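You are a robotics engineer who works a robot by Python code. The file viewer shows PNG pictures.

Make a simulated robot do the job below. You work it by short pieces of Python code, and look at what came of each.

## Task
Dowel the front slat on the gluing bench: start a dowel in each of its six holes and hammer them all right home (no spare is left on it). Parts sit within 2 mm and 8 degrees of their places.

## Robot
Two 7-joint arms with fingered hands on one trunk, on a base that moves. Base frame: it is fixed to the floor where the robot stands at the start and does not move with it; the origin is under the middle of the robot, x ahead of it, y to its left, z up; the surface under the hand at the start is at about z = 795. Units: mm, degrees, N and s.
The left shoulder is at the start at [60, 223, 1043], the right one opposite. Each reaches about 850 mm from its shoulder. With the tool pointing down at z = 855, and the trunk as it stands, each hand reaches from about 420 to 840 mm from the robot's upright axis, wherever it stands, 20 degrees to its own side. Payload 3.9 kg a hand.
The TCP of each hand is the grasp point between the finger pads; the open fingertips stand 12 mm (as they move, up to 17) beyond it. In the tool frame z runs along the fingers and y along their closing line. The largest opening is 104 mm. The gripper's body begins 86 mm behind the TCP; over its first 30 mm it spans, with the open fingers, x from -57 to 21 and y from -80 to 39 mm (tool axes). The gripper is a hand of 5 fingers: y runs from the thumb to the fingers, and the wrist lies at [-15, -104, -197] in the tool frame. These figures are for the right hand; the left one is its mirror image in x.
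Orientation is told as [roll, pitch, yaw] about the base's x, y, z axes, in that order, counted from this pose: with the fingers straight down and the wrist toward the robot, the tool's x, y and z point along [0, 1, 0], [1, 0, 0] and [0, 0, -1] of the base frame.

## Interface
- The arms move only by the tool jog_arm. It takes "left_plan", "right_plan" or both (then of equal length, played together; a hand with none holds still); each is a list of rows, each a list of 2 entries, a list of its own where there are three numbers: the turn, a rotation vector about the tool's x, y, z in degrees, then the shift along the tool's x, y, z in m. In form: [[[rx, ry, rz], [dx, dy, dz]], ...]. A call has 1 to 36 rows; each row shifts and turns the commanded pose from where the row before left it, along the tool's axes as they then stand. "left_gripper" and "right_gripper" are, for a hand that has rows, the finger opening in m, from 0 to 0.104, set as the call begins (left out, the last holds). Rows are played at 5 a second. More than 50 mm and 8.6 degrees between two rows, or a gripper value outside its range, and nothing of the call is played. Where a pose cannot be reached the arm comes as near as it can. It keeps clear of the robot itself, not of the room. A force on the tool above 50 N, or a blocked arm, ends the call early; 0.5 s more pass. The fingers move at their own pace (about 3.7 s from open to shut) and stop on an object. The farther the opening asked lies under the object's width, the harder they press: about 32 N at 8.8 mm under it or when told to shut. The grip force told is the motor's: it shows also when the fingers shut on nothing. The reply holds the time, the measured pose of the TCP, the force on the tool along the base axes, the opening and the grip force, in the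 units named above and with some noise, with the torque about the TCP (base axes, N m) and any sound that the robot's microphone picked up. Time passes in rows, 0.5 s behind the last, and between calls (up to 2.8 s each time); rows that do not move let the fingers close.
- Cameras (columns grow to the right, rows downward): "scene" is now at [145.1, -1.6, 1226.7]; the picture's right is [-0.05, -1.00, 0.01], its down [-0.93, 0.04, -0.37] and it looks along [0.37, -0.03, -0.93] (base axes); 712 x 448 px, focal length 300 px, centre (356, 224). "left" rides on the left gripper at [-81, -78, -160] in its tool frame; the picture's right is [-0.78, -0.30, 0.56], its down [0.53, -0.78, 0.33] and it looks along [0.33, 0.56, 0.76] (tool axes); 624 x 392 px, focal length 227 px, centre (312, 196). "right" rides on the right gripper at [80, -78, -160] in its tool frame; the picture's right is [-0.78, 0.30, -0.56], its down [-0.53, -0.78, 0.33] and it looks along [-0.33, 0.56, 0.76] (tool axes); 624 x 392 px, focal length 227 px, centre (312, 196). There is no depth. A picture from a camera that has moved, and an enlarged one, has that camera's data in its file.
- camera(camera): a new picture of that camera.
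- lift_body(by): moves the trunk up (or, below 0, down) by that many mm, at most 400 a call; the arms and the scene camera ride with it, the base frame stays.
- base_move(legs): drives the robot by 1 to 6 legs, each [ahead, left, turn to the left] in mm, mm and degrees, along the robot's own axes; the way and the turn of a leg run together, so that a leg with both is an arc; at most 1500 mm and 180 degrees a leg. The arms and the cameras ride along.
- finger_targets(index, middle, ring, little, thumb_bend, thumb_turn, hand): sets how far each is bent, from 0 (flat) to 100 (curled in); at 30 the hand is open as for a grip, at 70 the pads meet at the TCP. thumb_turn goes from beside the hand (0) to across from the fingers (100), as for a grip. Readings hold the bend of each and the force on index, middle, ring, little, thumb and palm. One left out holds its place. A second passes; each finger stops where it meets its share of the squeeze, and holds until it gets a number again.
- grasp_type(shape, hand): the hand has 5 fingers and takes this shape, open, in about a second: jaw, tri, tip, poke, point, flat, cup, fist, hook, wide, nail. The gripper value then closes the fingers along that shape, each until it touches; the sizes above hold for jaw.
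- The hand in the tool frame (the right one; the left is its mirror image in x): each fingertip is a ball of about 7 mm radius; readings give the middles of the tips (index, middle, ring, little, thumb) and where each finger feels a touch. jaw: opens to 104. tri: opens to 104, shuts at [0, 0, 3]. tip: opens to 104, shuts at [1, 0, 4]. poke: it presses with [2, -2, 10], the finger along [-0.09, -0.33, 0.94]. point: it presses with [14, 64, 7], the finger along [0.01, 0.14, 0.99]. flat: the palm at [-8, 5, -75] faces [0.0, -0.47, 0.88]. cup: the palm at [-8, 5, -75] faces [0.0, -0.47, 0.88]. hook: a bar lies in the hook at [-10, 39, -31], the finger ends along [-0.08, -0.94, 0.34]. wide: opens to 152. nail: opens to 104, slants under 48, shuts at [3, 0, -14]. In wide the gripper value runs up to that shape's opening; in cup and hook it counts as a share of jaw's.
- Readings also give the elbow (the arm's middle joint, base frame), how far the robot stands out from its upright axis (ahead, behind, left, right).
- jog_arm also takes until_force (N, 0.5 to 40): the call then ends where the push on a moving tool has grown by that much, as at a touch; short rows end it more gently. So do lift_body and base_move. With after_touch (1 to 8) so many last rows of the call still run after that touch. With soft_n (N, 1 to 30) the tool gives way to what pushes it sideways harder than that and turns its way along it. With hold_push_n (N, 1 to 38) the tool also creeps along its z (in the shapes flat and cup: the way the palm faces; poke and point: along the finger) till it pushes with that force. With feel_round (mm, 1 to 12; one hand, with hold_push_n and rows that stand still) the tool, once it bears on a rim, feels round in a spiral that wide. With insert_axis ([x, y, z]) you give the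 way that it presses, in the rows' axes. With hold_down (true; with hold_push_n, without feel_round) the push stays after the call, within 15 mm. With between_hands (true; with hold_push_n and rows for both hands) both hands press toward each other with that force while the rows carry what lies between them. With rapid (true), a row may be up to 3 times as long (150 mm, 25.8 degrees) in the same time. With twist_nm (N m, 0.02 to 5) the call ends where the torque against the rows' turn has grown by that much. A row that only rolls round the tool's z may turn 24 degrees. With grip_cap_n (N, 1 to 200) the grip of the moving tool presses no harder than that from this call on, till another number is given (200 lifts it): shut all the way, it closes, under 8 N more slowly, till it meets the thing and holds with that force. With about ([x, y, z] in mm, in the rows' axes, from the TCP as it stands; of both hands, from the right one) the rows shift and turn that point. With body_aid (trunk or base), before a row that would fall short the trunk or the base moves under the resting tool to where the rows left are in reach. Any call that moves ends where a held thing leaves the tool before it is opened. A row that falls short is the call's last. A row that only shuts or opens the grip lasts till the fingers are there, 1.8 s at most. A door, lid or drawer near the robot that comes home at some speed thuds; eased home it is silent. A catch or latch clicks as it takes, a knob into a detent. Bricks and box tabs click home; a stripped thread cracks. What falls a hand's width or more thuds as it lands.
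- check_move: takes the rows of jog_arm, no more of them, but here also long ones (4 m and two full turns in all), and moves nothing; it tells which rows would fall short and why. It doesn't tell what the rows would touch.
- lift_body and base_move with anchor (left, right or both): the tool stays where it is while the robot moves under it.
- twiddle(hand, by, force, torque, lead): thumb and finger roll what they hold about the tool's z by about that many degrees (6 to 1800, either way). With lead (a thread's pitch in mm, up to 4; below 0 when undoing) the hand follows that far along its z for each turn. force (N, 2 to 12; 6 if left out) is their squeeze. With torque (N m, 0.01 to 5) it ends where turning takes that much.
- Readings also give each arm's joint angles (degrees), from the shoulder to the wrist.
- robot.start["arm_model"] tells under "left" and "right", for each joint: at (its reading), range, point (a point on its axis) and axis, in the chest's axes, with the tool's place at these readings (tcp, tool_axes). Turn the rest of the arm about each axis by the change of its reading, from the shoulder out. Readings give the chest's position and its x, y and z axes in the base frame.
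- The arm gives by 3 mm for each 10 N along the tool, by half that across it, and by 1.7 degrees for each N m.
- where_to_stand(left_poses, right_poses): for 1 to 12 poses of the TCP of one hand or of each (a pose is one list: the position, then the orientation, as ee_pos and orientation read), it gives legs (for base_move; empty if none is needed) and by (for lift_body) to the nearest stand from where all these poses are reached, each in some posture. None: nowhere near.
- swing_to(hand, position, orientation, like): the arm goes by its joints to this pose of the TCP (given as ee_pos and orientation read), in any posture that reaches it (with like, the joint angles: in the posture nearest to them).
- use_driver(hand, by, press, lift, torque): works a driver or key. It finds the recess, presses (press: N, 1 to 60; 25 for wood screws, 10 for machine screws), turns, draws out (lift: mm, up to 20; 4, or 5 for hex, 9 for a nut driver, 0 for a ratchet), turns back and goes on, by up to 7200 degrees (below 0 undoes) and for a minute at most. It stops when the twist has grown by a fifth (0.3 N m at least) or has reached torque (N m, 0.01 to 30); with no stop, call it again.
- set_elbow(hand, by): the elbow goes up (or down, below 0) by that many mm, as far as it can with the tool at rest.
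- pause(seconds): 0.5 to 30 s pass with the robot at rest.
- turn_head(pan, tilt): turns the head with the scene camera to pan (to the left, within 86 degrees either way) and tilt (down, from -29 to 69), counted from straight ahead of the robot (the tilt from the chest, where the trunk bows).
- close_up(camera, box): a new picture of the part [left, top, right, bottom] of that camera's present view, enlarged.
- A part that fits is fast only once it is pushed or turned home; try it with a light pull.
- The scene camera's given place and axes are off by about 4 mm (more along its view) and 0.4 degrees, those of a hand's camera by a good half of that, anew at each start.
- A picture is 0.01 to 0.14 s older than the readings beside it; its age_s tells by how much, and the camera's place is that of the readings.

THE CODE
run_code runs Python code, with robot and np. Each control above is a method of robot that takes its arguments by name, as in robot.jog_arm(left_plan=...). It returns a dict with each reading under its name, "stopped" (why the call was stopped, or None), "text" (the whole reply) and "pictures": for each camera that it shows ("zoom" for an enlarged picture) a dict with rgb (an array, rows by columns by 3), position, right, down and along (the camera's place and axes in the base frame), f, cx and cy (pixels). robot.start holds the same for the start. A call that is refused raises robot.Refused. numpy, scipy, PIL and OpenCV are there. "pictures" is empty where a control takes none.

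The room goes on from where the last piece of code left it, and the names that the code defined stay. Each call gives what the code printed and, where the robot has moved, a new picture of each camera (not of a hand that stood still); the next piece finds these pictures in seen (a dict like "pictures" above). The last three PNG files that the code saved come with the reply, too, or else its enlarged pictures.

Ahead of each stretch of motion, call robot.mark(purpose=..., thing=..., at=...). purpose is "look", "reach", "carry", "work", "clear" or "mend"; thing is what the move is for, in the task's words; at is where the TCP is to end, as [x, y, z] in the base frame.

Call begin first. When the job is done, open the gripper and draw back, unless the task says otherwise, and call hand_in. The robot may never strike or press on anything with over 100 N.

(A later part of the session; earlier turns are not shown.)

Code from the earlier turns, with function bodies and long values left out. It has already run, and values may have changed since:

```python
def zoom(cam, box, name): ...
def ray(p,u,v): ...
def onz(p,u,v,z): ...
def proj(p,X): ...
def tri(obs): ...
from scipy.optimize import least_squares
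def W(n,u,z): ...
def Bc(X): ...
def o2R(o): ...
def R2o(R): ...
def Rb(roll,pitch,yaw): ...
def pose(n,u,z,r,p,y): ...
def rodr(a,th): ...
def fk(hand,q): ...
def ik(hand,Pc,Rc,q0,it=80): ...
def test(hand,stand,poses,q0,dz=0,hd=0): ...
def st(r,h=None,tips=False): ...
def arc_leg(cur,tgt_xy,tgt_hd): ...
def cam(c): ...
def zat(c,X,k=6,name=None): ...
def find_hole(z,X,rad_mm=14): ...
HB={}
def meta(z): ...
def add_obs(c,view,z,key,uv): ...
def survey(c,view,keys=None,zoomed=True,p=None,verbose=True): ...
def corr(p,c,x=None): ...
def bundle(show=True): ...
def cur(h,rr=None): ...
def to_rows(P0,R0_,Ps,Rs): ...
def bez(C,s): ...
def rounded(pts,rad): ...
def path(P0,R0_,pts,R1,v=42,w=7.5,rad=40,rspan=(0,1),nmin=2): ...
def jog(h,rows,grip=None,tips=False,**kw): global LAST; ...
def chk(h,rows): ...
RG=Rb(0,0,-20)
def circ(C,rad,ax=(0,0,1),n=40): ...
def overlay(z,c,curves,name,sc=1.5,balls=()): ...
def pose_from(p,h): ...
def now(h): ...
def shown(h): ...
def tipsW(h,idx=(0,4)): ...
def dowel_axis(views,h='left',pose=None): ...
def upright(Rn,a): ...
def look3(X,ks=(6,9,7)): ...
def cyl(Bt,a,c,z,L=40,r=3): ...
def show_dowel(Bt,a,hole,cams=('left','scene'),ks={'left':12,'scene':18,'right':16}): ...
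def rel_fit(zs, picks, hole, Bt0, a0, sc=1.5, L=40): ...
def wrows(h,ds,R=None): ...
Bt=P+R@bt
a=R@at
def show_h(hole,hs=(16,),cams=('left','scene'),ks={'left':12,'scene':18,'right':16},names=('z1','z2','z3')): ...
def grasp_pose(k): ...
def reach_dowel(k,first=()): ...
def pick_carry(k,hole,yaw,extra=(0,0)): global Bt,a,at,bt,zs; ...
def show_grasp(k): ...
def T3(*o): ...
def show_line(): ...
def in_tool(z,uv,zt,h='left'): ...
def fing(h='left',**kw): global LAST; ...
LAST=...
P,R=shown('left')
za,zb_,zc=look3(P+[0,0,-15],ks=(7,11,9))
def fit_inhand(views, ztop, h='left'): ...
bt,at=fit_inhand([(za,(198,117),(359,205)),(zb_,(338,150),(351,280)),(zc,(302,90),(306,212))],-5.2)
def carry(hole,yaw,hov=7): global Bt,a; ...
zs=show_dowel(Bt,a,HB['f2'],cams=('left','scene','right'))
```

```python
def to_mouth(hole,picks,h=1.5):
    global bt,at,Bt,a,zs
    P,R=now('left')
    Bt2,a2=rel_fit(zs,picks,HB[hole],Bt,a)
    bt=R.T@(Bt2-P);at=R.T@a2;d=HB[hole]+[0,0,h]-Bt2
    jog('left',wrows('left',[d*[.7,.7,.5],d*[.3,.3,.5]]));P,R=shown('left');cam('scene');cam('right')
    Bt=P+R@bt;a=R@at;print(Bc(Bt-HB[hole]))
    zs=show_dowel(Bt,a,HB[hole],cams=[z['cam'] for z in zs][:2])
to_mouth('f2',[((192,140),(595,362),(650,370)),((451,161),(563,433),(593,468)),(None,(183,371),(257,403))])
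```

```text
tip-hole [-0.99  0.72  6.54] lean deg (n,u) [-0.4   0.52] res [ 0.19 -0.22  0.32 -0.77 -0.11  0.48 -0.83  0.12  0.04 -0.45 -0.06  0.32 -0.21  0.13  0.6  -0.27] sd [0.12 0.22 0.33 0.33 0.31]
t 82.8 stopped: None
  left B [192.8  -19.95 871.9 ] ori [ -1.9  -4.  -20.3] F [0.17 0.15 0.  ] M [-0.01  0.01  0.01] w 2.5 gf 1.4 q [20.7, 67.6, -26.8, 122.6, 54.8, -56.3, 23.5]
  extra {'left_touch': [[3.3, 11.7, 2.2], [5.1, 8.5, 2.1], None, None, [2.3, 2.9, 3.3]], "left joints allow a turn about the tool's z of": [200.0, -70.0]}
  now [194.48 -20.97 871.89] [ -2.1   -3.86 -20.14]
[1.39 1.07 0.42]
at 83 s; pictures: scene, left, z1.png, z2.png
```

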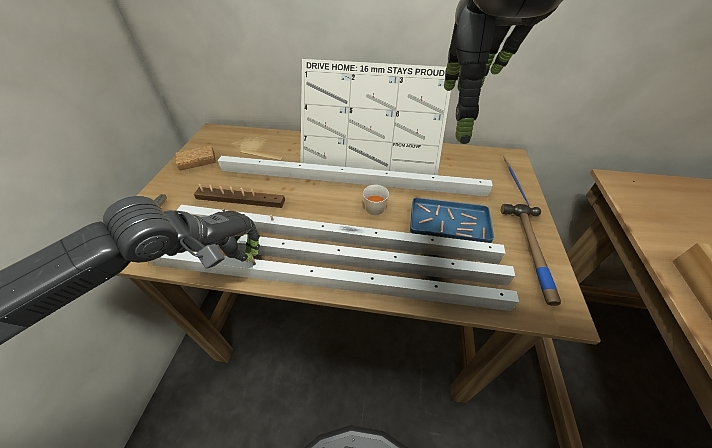

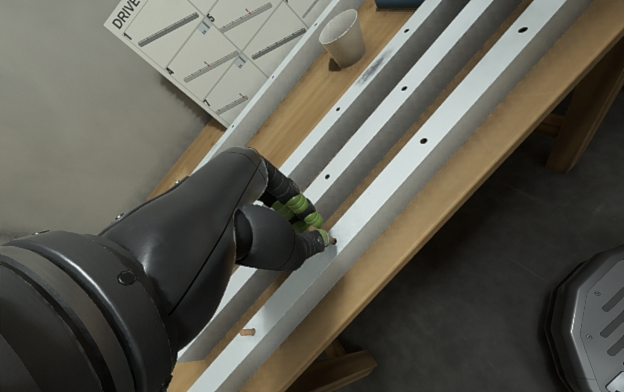

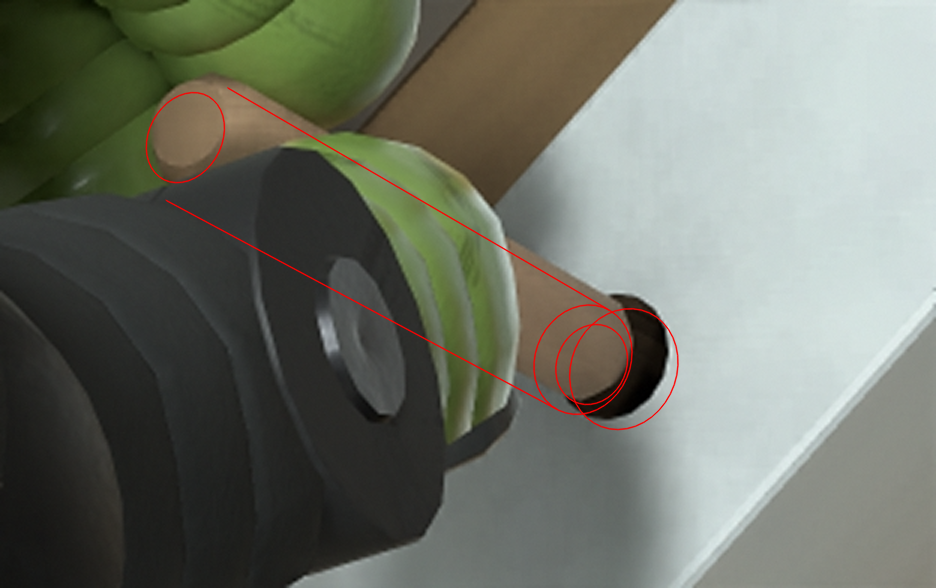

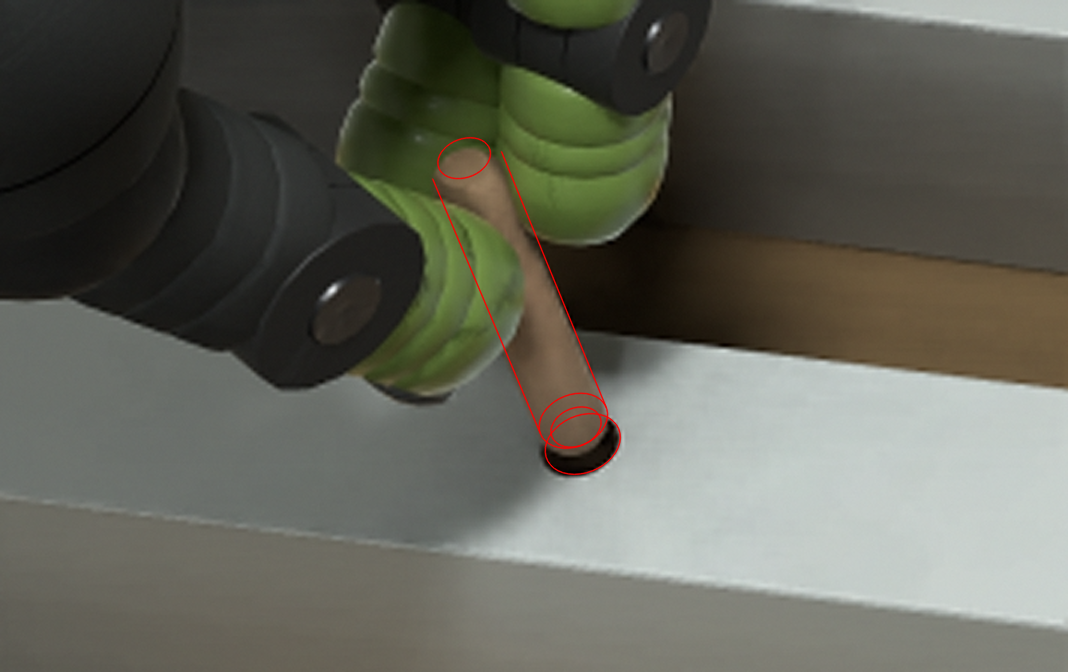

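```python
def insert(hole,picks,depth=18.5):
    global Bt,a,zs,bt,at
    P,R=now('left')
    Bt2,a2=rel_fit(zs,picks,HB[hole],Bt,a);bt=R.T@(Bt2-P);at=R.T@a2
    d=HB[hole]-Bt2;h=-d[2];lat=d*[1,1,0]
    robot.mark(purpose='work',thing='start the dowel in hole %s'%hole[1],at=(P+d-[0,0,depth]).tolist())
    if h>3: ds=[lat*.7-[0,0,(h-2)*.5],lat*.3-[0,0,(h-2)*.5]];h=2
    else: ds=[lat-[0,0,.3]];h-=.3
    ds+=[[0,0,-1.5],[0,0,-1.5],[0,0,-2]];rest=h+depth-5;n=int(np.ceil(rest/3));ds+=[[0,0,-rest/n]]*n
    jog('left',wrows('left',ds),until_force=3);P,R=shown('left');cam('scene');cam('right')
    Bt=P+R@bt;a=R@at;print(Bc(Bt-HB[hole]))
    zs=show_dowel(Bt,a,HB[hole],cams=[z['cam'] for z in zs][:2])
insert('f2',[((187,130),(593,358),(613,356)),((464,163),(574,433),(581,444))])
```

```text
tip-hole [0.87 0.94 0.11] lean deg (n,u) [-0.58  0.6 ] res [-0.51 -0.12 -0.39 -0.32  0.18  0.5  -0.07  0.42 -0.17 -0.13 -0.12 -0.31 -0.32 -0.16] sd [0.28 0.34 0.56 0.34 0.35]
t 85.0 stopped: None
  left B [190.12 -21.04 852.1 ] ori [ -1.9  -4.  -20.3] F [-0.43 -0.26  0.1 ] M [-0.03 -0.02 -0.01] w 2.5 gf 1.9 q [18.6, 66.7, -27.7, 121.5, 52.4, -54.1, 23.4]
  extra {'left_touch': [[3.6, 12.5, 1.9], [4.4, 7.5, 1.8], None, None, [2.0, 1.6, 2.8]], "left joints allow a turn about the tool's z of": [200.0, -130.0]}
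  now [191.76 -22.53 852.79] [ -2.19  -3.75 -20.25]
[ -1.93  -0.66 -19.01]
at 85 s; pictures: scene, left, z1.png, z2.png
```

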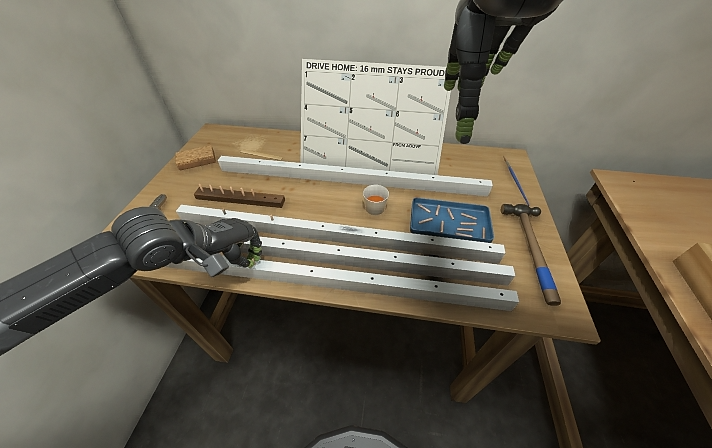

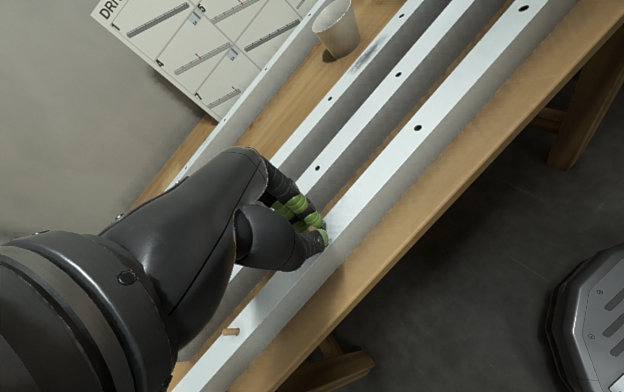

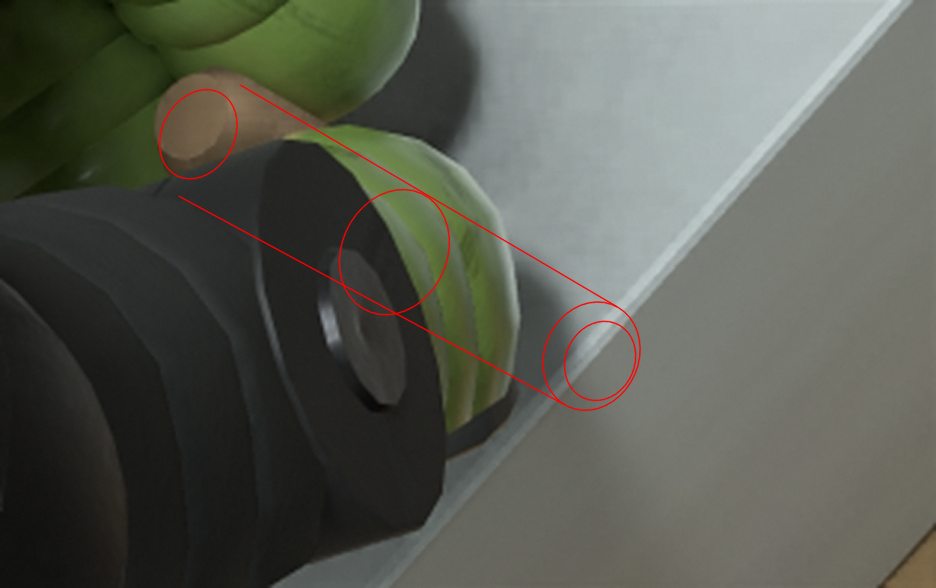

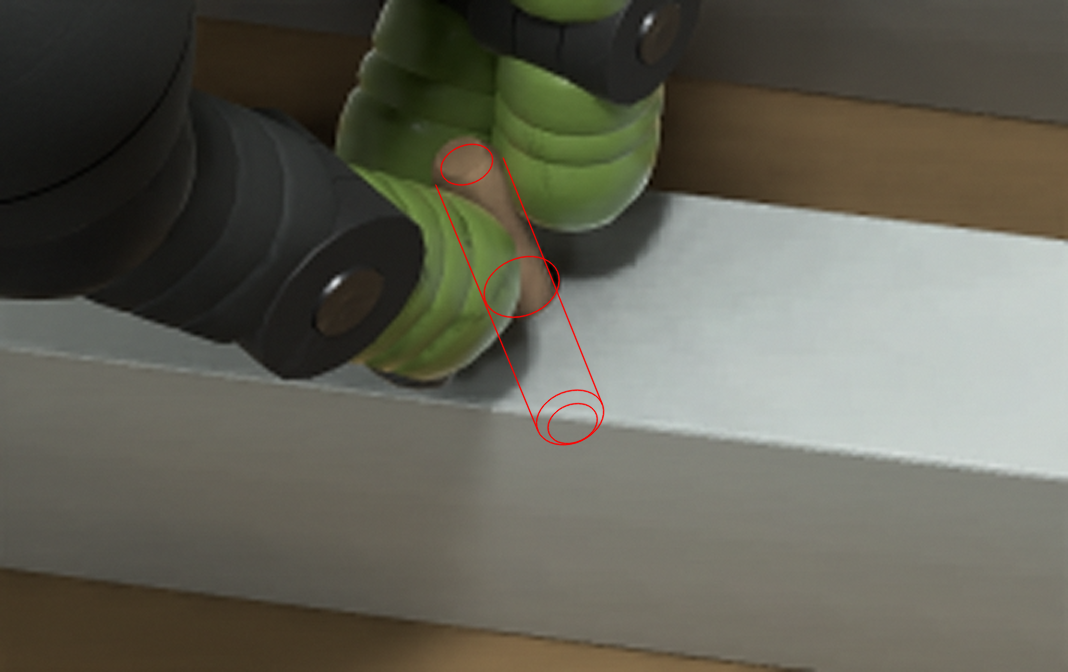

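```python
def release():
    P,R=now('left');robot.mark(purpose='clear',thing='started dowel',at=(P+[0,0,25]).tolist())
    fing(thumb_bend=64)
GA=np.array([2.2,2.6,-5.2])
def reach_dowel(k):
    Pg=HB[k]-RG@GA;P,R=now('left')
    assert LAST['left_fingertips'][4][1]<-8,'thumb not open'
    up=[R@[0.5,1.5,0]+[0,0,3],R@[0,1,0]+[0,0,8],np.array([0,0,14.])]
    jog('left',wrows('left',up,R));P,R=now('left')
    robot.mark(purpose='reach',thing='dowel in the rack',at=Pg.tolist())
    Pa=Pg+RG@[0,5,0]
    rows=path(P,R,[np.r_[P[:2],900],np.r_[Pa[:2],900],Pa+[0,0,20]],RG,v=36,rad=[(20,60),(60,30)],rspan=(0.05,.85))
    rows+=[[[0,0,0],[0,y/1000,z/1000]] for y,z in ((0,7),(0,6),(-1,4.5),(-2.5,2.5),(-1.5,0))]
    c=robot.check_move(left_plan=rows)['text'];assert c.startswith('every row'),c
    jog('left',rows,tips=True);P,R=shown('left');print('dowel in tool',R.T@(HB[k]-P))
    return show_line()
HB['d6']=W(424.2,74,841.8)
release()
GO=GA.copy()
zs=reach_dowel('d6')
```

```text
t 86.2 stopped: None
  left B [190.17 -21.17 852.4 ] ori [ -1.9  -4.  -20.3] F [0.13 0.06 1.  ] M [0. 0. 0.] w 13.2 gf 0.1 q [18.6, 66.7, -27.7, 121.5, 52.4, -54.1, 23.4]
   tips [[-0.9, 13.5, 5.3], [11.0, 7.1, 3.7], [25.4, -7.2, -55.0], [36.7, -7.8, -62.1], [1.5, -15.1, 2.4]] ff [0.0, 0.0, 0.0, 0.0, 0.0, 0.0] bend [64.0, 70.0, 95.0, 96.0, 64.0, 100.0]
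  extra {'left_mean force': [0.1, 0.14, 0.05], 'right_mean force': [0.19, -0.06, 0.12]}
t 87.1 stopped: None
  left B [194.55 -22.89 878.9 ] ori [ -1.9  -4.  -20.3] F [-0.79  1.28 -0.3 ] M [-0.02  0.01  0.  ] w 13.3 gf 0.1 q [21.7, 67.5, -26.6, 122.7, 55.5, -57.4, 23.4]
  extra {"left joints allow a turn about the tool's z of": [200.0, -70.0]}
t 91.1 stopped: None
  left B [420.38  74.3  840.5 ] ori [  0.2  -0.1 -20. ] F [ 0.15 -0.17 -1.3 ] M [ 0.03 -0.01 -0.03] w 13.3 gf 0.0 q [58.6, 36.0, -35.2, 51.3, 62.6, -60.8, -23.9]
   tips [[-0.9, 13.5, 5.3], [11.0, 7.1, 3.7], [25.4, -7.2, -55.0], [36.7, -7.8, -62.1], [1.5, -15.1, 2.4]] ff [0.1, 0.0, 0.1, 0.0, 0.0, 0.0] bend [64.0, 70.0, 95.0, 96.0, 64.0, 100.0]
  extra {"left joints allow a turn about the tool's z of": [20.0, -110.0]}
  now [420.82  71.95 839.22] [  0.04  -0.08 -19.96]
dowel in tool [ 3.08  2.48 -2.57]
at 91 s; pictures: scene, left, z1.png, z2.png, z3.png
```

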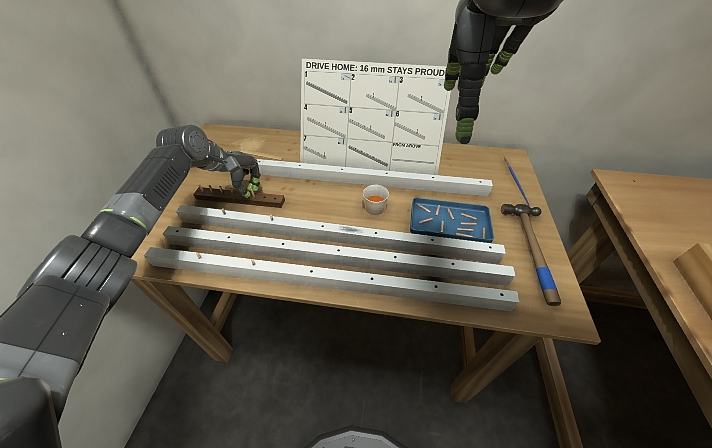

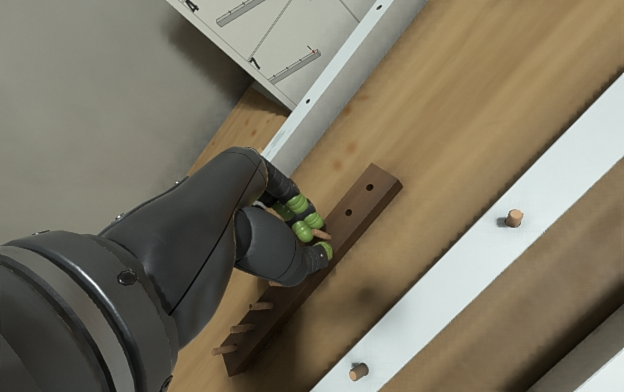

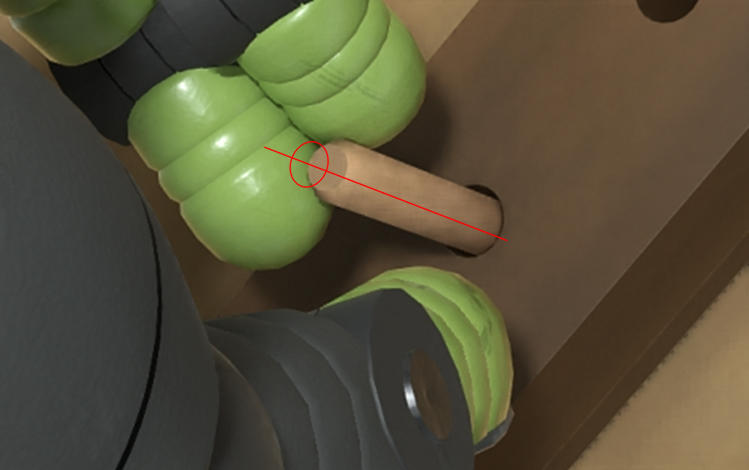

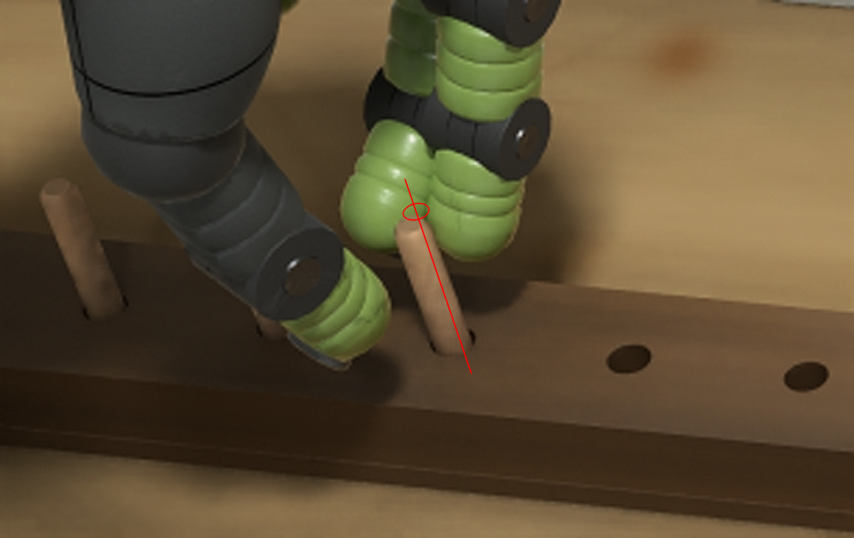

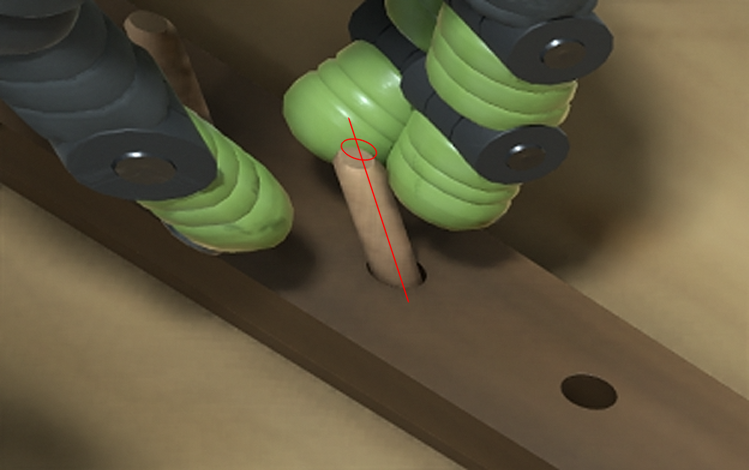

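```python
def grip_lift(k,hole):
    global za,zb_,zc,ztop,LAST
    P,R=now('left');d=R.T@(HB[k]-P)-GA
    if np.abs(d).max()>1.1: jog('left',[[[0,0,0],(d/1000).tolist()]])
    fing(thumb_bend=72.4)
    for i in range(3):
        ff=LAST['left_finger forces']
        if ff[4]>0.9 and ff[0]+ff[1]>1.2: break
        LAST=robot.pause(seconds=0.6);st(LAST,'left',True)
    else:
        show_line();raise Exception('weak grip')
    P,R=shown('left');ztop=(R.T@(HB[k]-P))[2];print('ztop',ztop)
    robot.mark(purpose='carry',thing='dowel to hole %s of the front slat'%hole[1],at=(HB[hole]+[0,0,42]).tolist())
    jog('left',wrows('left',[[0,0,d] for d in (4,7,8,12,14,10)]),tips=True);P,R=shown('left')
    za,zb_,zc=look3(P+[0,0,-15],ks=(7,11,9))
grip_lift('d6','f3')
```

```text
t 91.7 stopped: None
  left B [419.73  75.09 837.3 ] ori [  0.3  -0.1 -19.9] F [-0.61 -0.73  0.2 ] M [0.02 0.02 0.01] w 13.3 gf 0.0 q [58.5, 35.9, -35.1, 50.8, 62.7, -60.5, -24.4]
  extra {"left joints allow a turn about the tool's z of": [20.0, -110.0]}
t 92.6 stopped: None
  left B [419.71  74.78 837.3 ] ori [  0.2  -0.2 -20. ] F [ 0.45 -0.5   0.4 ] M [-0.03  0.02  0.  ] w 4.9 gf 0.3 q [58.5, 35.9, -35.1, 50.8, 62.7, -60.5, -24.4]
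   tips [[-0.9, 13.5, 5.3], [11.0, 7.1, 3.7], [25.4, -7.2, -55.0], [36.7, -7.8, -62.1], [0.6, -7.6, 2.3]] ff [0.1, 0.1, 0.0, 0.0, 0.1, 0.0] bend [64.0, 70.0, 95.0, 96.0, 68.0, 100.0]
  extra {'left_mean force': [0.0, -0.18, 0.0], 'right_mean force': [0.14, -0.17, 0.05]}
t 93.2 stopped: None
  left B [419.75  74.87 837.3 ] ori [  0.2  -0.2 -20. ] F [0.78 0.88 1.1 ] M [0.01 0.05 0.  ] w 2.7 gf 1.5 q [58.5, 35.9, -35.1, 50.8, 62.7, -60.5, -24.4]
   tips [[-0.4, 14.0, 5.5], [10.9, 8.4, 3.6], [25.4, -7.2, -55.0], [36.7, -7.8, -62.1], [-1.0, -2.3, 1.8]] ff [1.7, 0.0, 0.0, 0.1, 1.3, 0.1] bend [63.0, 70.0, 95.0, 96.0, 72.0, 100.0]
  extra {'left_mean force': [-0.18, -0.37, -0.33], 'left_touch': [[1.6, 11.0, 2.4], None, None, None, [0.3, 2.4, 2.6]], 'right_mean force': [0.07, 0.08, 0.14]}
  now [421.39  73.85 836.78] [  0.07  -0.09 -19.96]
ztop -5.017185698268246
t 94.8 stopped: None
  left B [419.19  74.55 893.3 ] ori [  0.2  -0.3 -20. ] F [ 0.3  -0.33  0.4 ] M [-0.   -0.01 -0.04] w 2.4 gf 1.0 q [62.1, 37.8, -34.7, 55.6, 62.0, -66.8, -20.4]
   tips [[-0.4, 14.0, 5.5], [10.9, 8.4, 3.6], [25.4, -7.2, -55.0], [36.7, -7.8, -62.1], [-0.8, -2.7, 0.7]] ff [1.7, 0.0, 0.1, 0.0, 1.3, 0.0] bend [62.0, 70.0, 95.0, 96.0, 72.0, 100.0]
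  extra {'left_touch': [[2.1, 11.1, 3.1], None, None, None, [1.7, 4.2, 2.8]], "left joints allow a turn about the tool's z of": [30.0, -110.0]}
  now [420.54  72.51 893.65] [  0.03  -0.11 -19.93]
at 95 s; pictures: scene, left, z1.png, z2.png, z3.png
```

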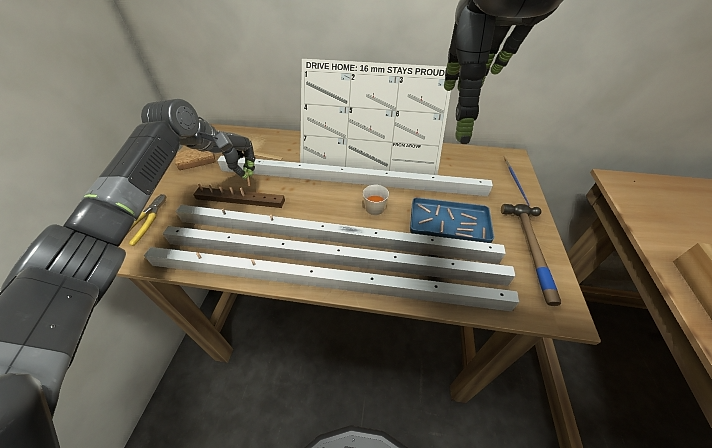

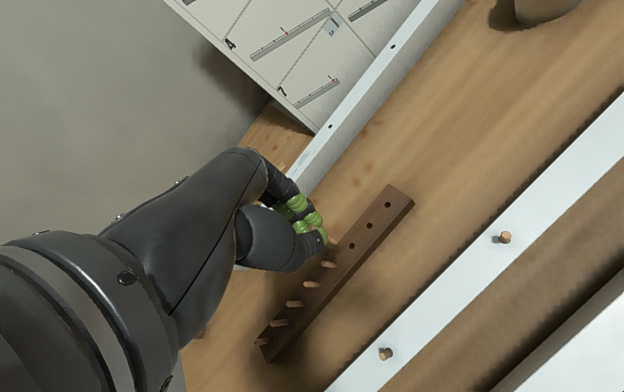

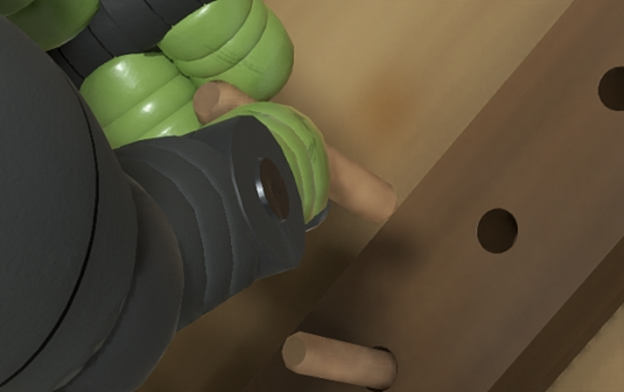

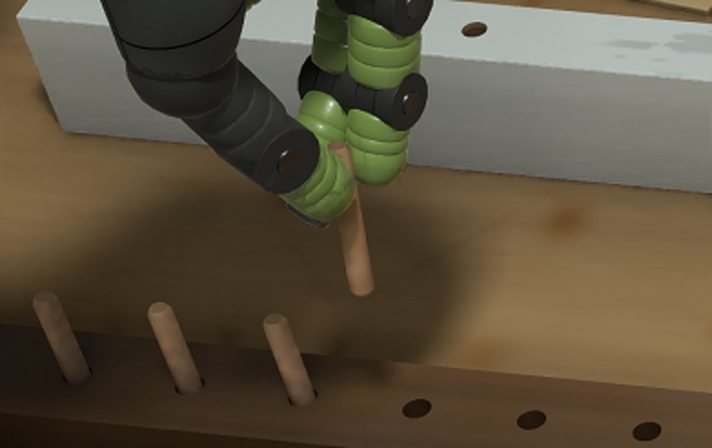

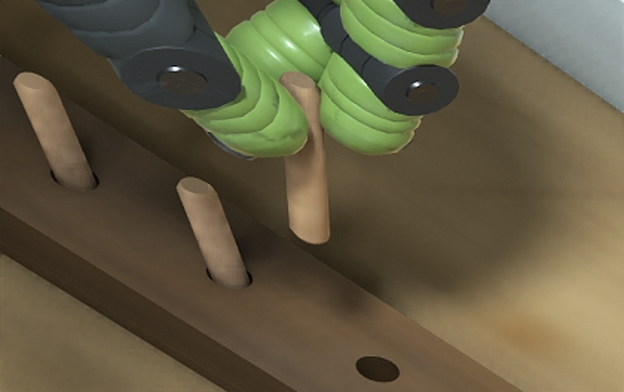

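```python
bt,at=fit_inhand([(za,(206,102),(383,206)),(zb_,(337,147),(362,289)),(zc,(294,80),(311,235))],ztop)
def upd(k,lst):
    X=np.array([onz(corr(z,z['cam']),*uv,841.8) for z,uv in lst]);print(k,Bc(X),Bc(HB[k]));HB[k]=X.mean(0)
upd('d5',[(za,(294,352)),(zb_,(274,320)),(zc,(194,185.5))])
carry('f3',-25)
zs=show_dowel(Bt,a,HB['f3'],cams=('left','scene','right'))
```

```text
top [ 1.63  5.35 -5.15] tip [ 1.83 -0.38 34.44] lean [ 0.28 -8.21] res [ 1.1  1.1 -0.6  0.  -0.2 -0.4 -0.8 -1.2  1.2  0.6 -1.   1.5  0.9 -0.1 -0.6 -0.3 -1.   1.  -0.2  0.  -0.5]
d5 [[425.34 103.63 841.8 ]
 [423.63 104.32 841.8 ]
 [423.85 103.8  841.8 ]] [423.16 103.69 841.8 ]
t 98.7 stopped: None
  left B [ 195.33 -144.23  875.  ] ori [  0.   -8.1 -25. ] F [0.22 0.02 0.1 ] M [ 0.   -0.02  0.02] w 2.4 gf 1.4 q [30.0, 48.2, -38.5, 128.4, 35.4, -69.8, 31.1]
   tips [[-0.4, 14.0, 5.5], [10.9, 8.4, 3.6], [25.4, -7.2, -55.0], [36.7, -7.8, -62.1], [-0.8, -2.7, 0.7]] ff [1.7, 0.0, 0.1, 0.0, 1.2, 0.1] bend [62.0, 70.0, 95.0, 96.0, 72.0, 100.0]
  extra {'left_touch': [[2.3, 11.1, 3.4], None, None, None, [1.6, 4.5, 3.0]], "left joints allow a turn about the tool's z of": [220.0, -60.0]}
  now [ 196.27 -145.31  872.65] [ -0.15  -8.03 -25.07]
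tip-hole [1.74 1.8  2.21]
at 99 s; pictures: scene, left, z1.png, z2.png, z3.png
```

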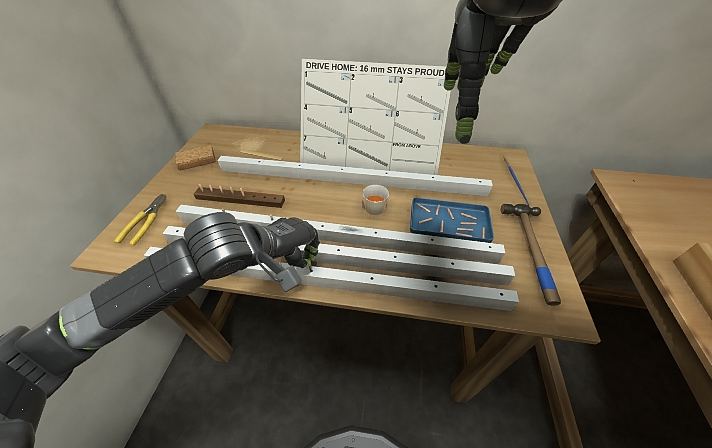

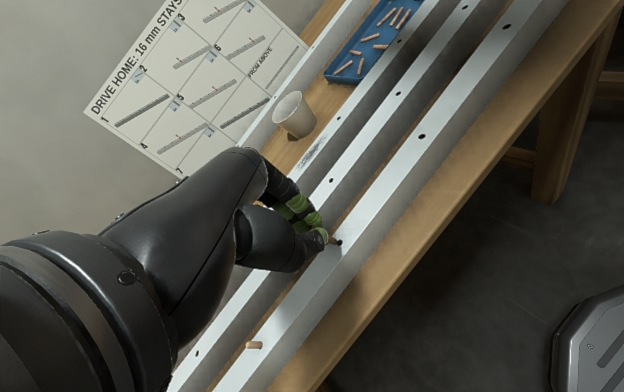

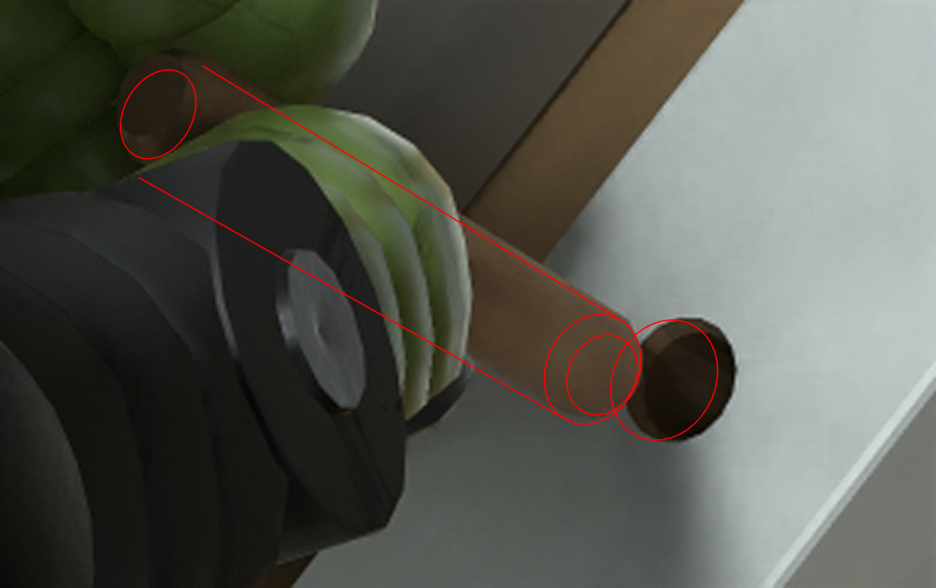

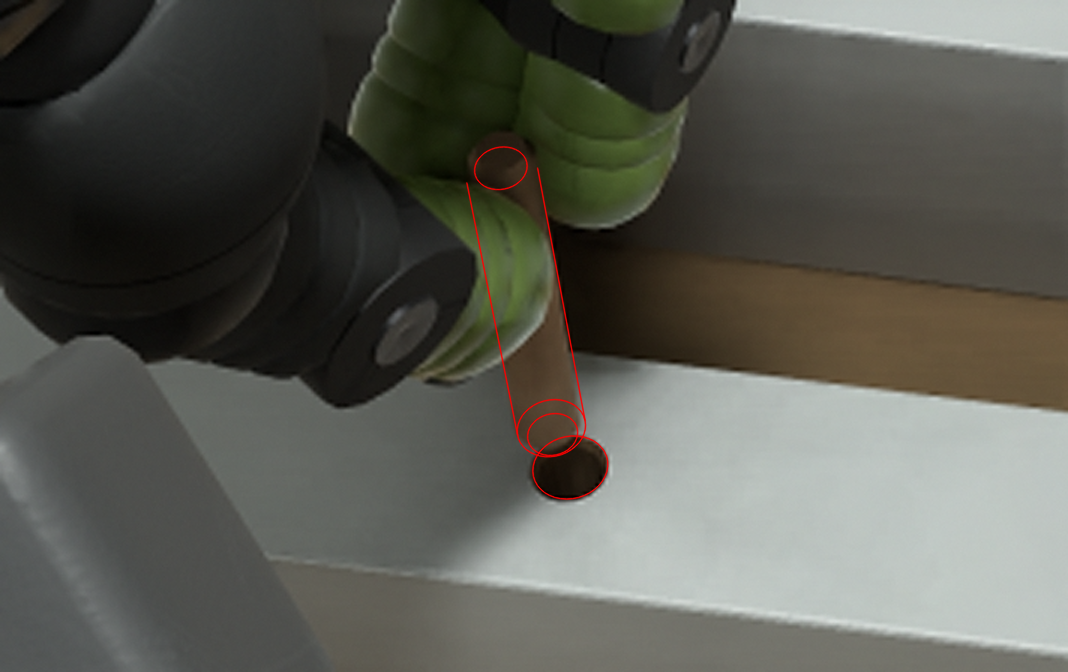

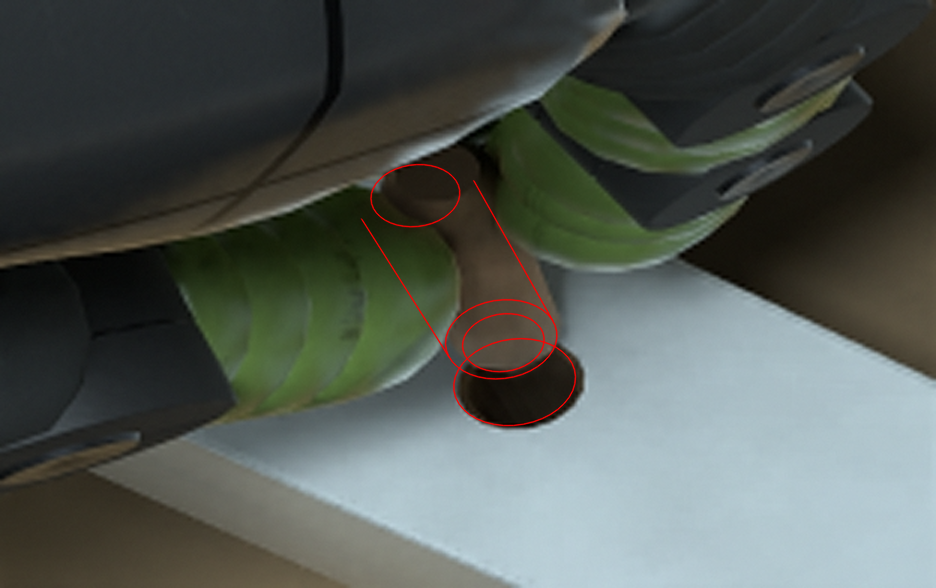

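```python
to_mouth('f3',[((156,105),(604,371),(681,379)),((500,160),(551,432),(570,468)),((422,183),(508,336),(520,383))],h=2.5)
zs=show_dowel(Bt,a,HB['f3'],cams=('left','scene','right'))
```

```text
tip-hole [2.05 2.03 2.69] lean deg (n,u) [-0.66  0.13] res [ 1.17  0.14  0.4   0.43 -0.44 -1.46 -0.47 -0.54 -0.12  0.3   0.41  0.38  0.08  0.13  0.19  0.47  0.48  0.24] sd [0.14 0.16 0.29 0.25 0.27]
t 99.5 stopped: None
  left B [ 191.5  -146.59  875.2 ] ori [  0.   -8.2 -25. ] F [-0.76 -0.02 -0.4 ] M [-0.    0.02  0.02] w 2.4 gf 1.8 q [29.8, 48.0, -38.7, 129.1, 34.8, -70.3, 31.6]
  extra {'left_touch': [[1.5, 10.9, 3.2], None, None, None, [2.1, 4.2, 3.2]], "left joints allow a turn about the tool's z of": [220.0, -60.0]}
  now [ 192.76 -147.58  873.67] [ -0.14  -8.09 -25.08]
[-1.42 -0.25  3.71]
at 100 s; pictures: scene, left, z1.png, z2.png, z3.png
```

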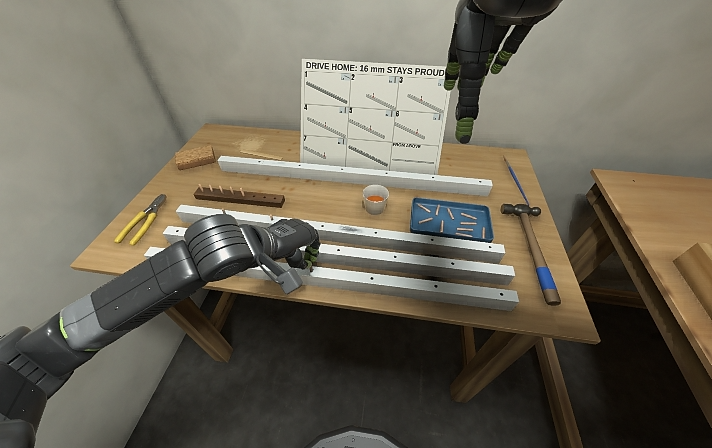

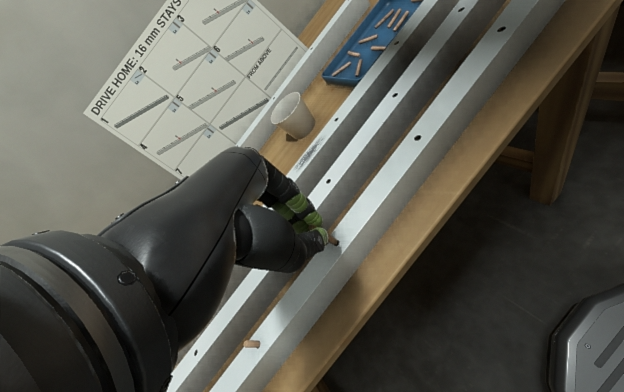

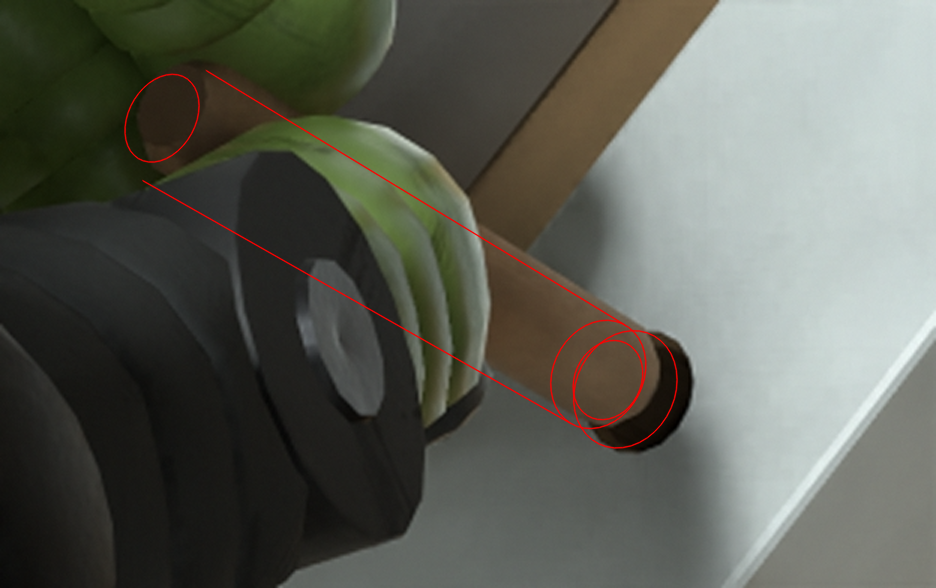

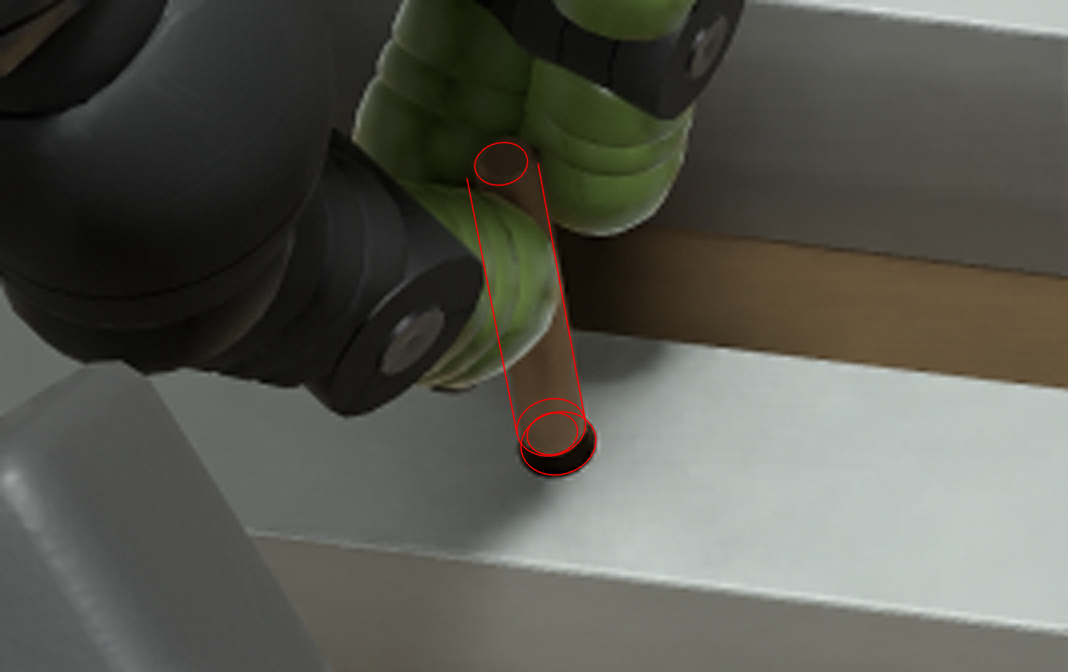

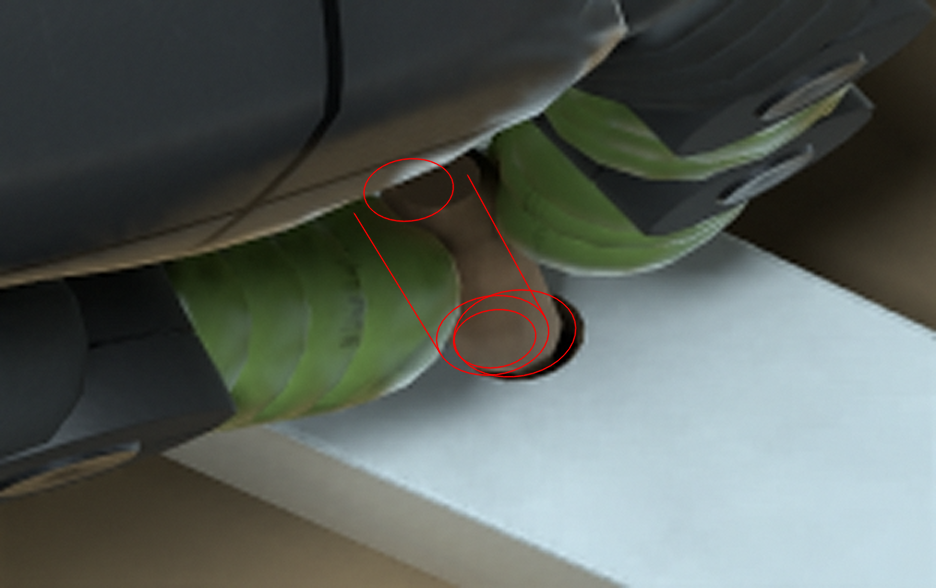

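```python
insert('f3',[((174,116),(622,382),(639,391)),((503,165),(554,434),(557,444)),((423,186),(508,339),(520,334))],depth=17)
```

```text
tip-hole [-1.05 -0.35  3.19] lean deg (n,u) [-0.86  0.04] res [ 0.52 -0.72  0.65  0.21 -0.07  0.13 -0.1  -0.75 -0.53 -0.52 -0.12  0.11  0.15  0.02 -0.21  0.5   0.14 -0.26] sd [0.14 0.16 0.28 0.25 0.27]
t 102.0 stopped: None
  left B [ 194.17 -146.35  853.4 ] ori [  0.   -8.1 -25. ] F [ 0.06 -0.13  0.  ] M [ 0.01 -0.01  0.02] w 2.4 gf 1.4 q [27.3, 47.9, -39.5, 127.3, 32.5, -67.0, 31.0]
  extra {'left_touch': [[1.3, 10.9, 2.6], None, None, None, [1.7, 4.3, 3.1]], "left joints allow a turn about the tool's z of": [220.0, -80.0]}
  now [ 193.93 -146.99  852.84] [ -0.15  -8.08 -25.07]
[  0.12   0.24 -17.64]
at 102 s; pictures: scene, left, z1.png, z2.png
```

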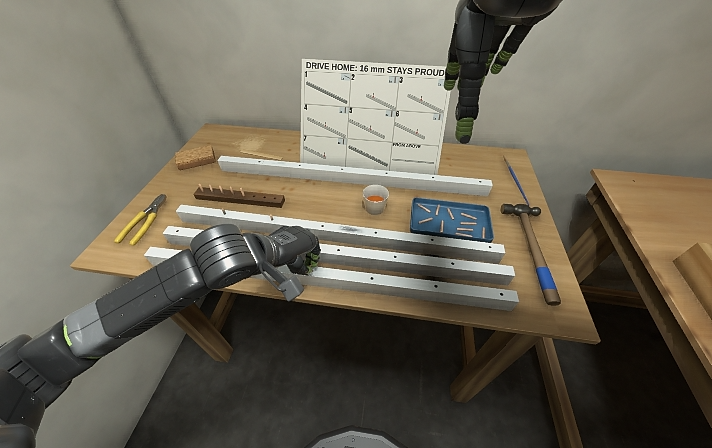

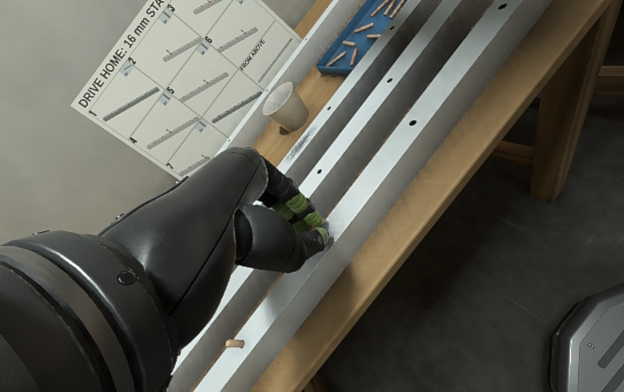

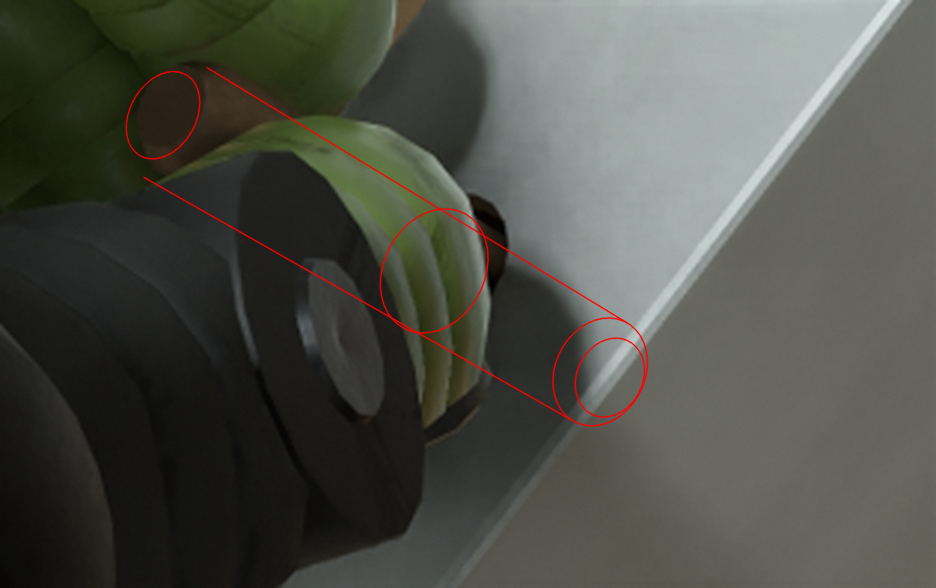

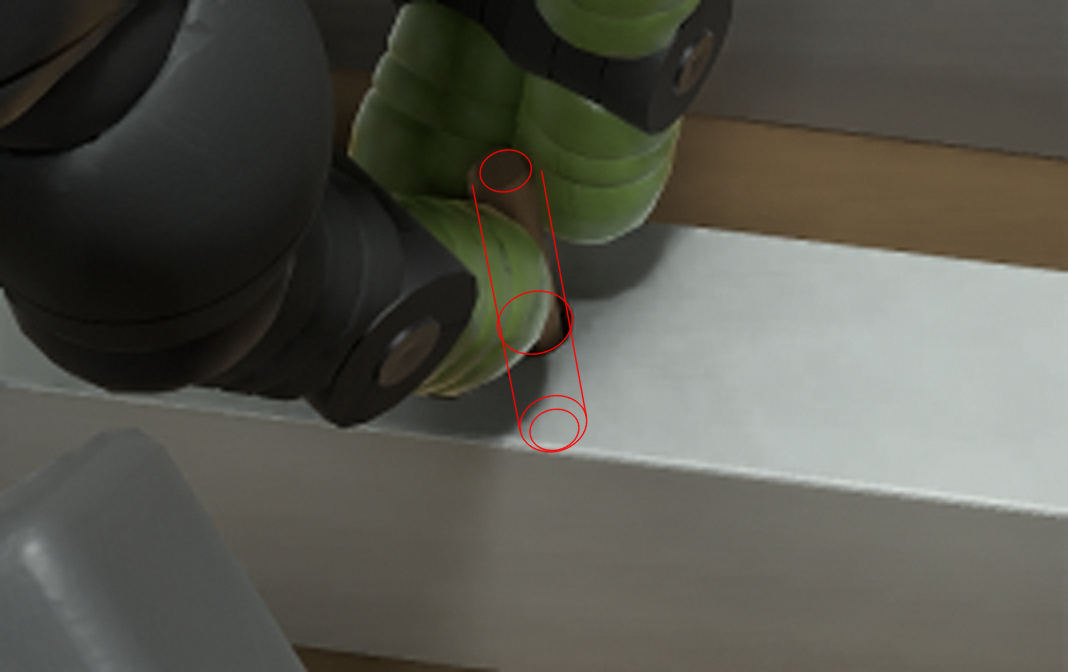

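```python
RG=Rb(0,0,-10);GA=np.array([1.8,3.4,-5.2]);GO=GA.copy()
release()
zs=reach_dowel('d5')
```

```text
t 103.0 stopped: None
  left B [ 194.19 -146.57  853.6 ] ori [  0.   -8.2 -25. ] F [ 0.37 -0.69 -0.1 ] M [ 0.03 -0.04  0.03] w 13.5 gf 0.1 q [27.4, 47.9, -39.5, 127.3, 32.6, -67.0, 31.0]
   tips [[-0.4, 14.0, 5.5], [11.0, 7.1, 3.8], [25.4, -7.2, -55.0], [36.7, -7.8, -62.1], [-0.3, -13.8, 2.6]] ff [0.1, 0.1, 0.0, 0.0, 0.1, 0.0] bend [63.0, 70.0, 95.0, 96.0, 65.0, 100.0]
  extra {'left_mean force': [0.33, -0.02, 0.08], 'right_mean force': [-0.02, -0.03, -0.2]}
t 103.9 stopped: None
  left B [ 195.58 -147.98  879.7 ] ori [  0.   -8.2 -25. ] F [-0.61  0.35  0.2 ] M [ 0.03 -0.02 -0.03] w 15.0 gf 0.0 q [30.7, 47.6, -38.4, 128.8, 35.6, -71.0, 31.3]
  extra {"left joints allow a turn about the tool's z of": [220.0, -60.0]}
t 108.0 stopped: None
  left B [420.17 104.59 835.2 ] ori [ -0.3  -0.3 -10.1] F [ 0.73 -0.61  0.3 ] M [-0.01 -0.02  0.  ] w 15.0 gf 0.1 q [57.4, 37.5, -34.0, 51.4, 57.7, -58.7, -14.7]
   tips [[-0.4, 14.0, 5.5], [11.0, 7.1, 3.8], [25.4, -7.2, -55.0], [36.7, -7.8, -62.1], [0.5, -16.2, 3.0]] ff [0.0, 0.0, 0.1, 0.1, 0.0, 0.0] bend [63.0, 70.0, 95.0, 96.0, 65.0, 100.0]
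  extra {"left joints allow a turn about the tool's z of": [30.0, -90.0]}
  now [420.06 104.92 836.6 ] [ -0.33  -0.22 -10.02]
dowel in tool [-0.29  4.35 -5.18]
at 108 s; pictures: scene, left, z1.png, z2.png, z3.png
```

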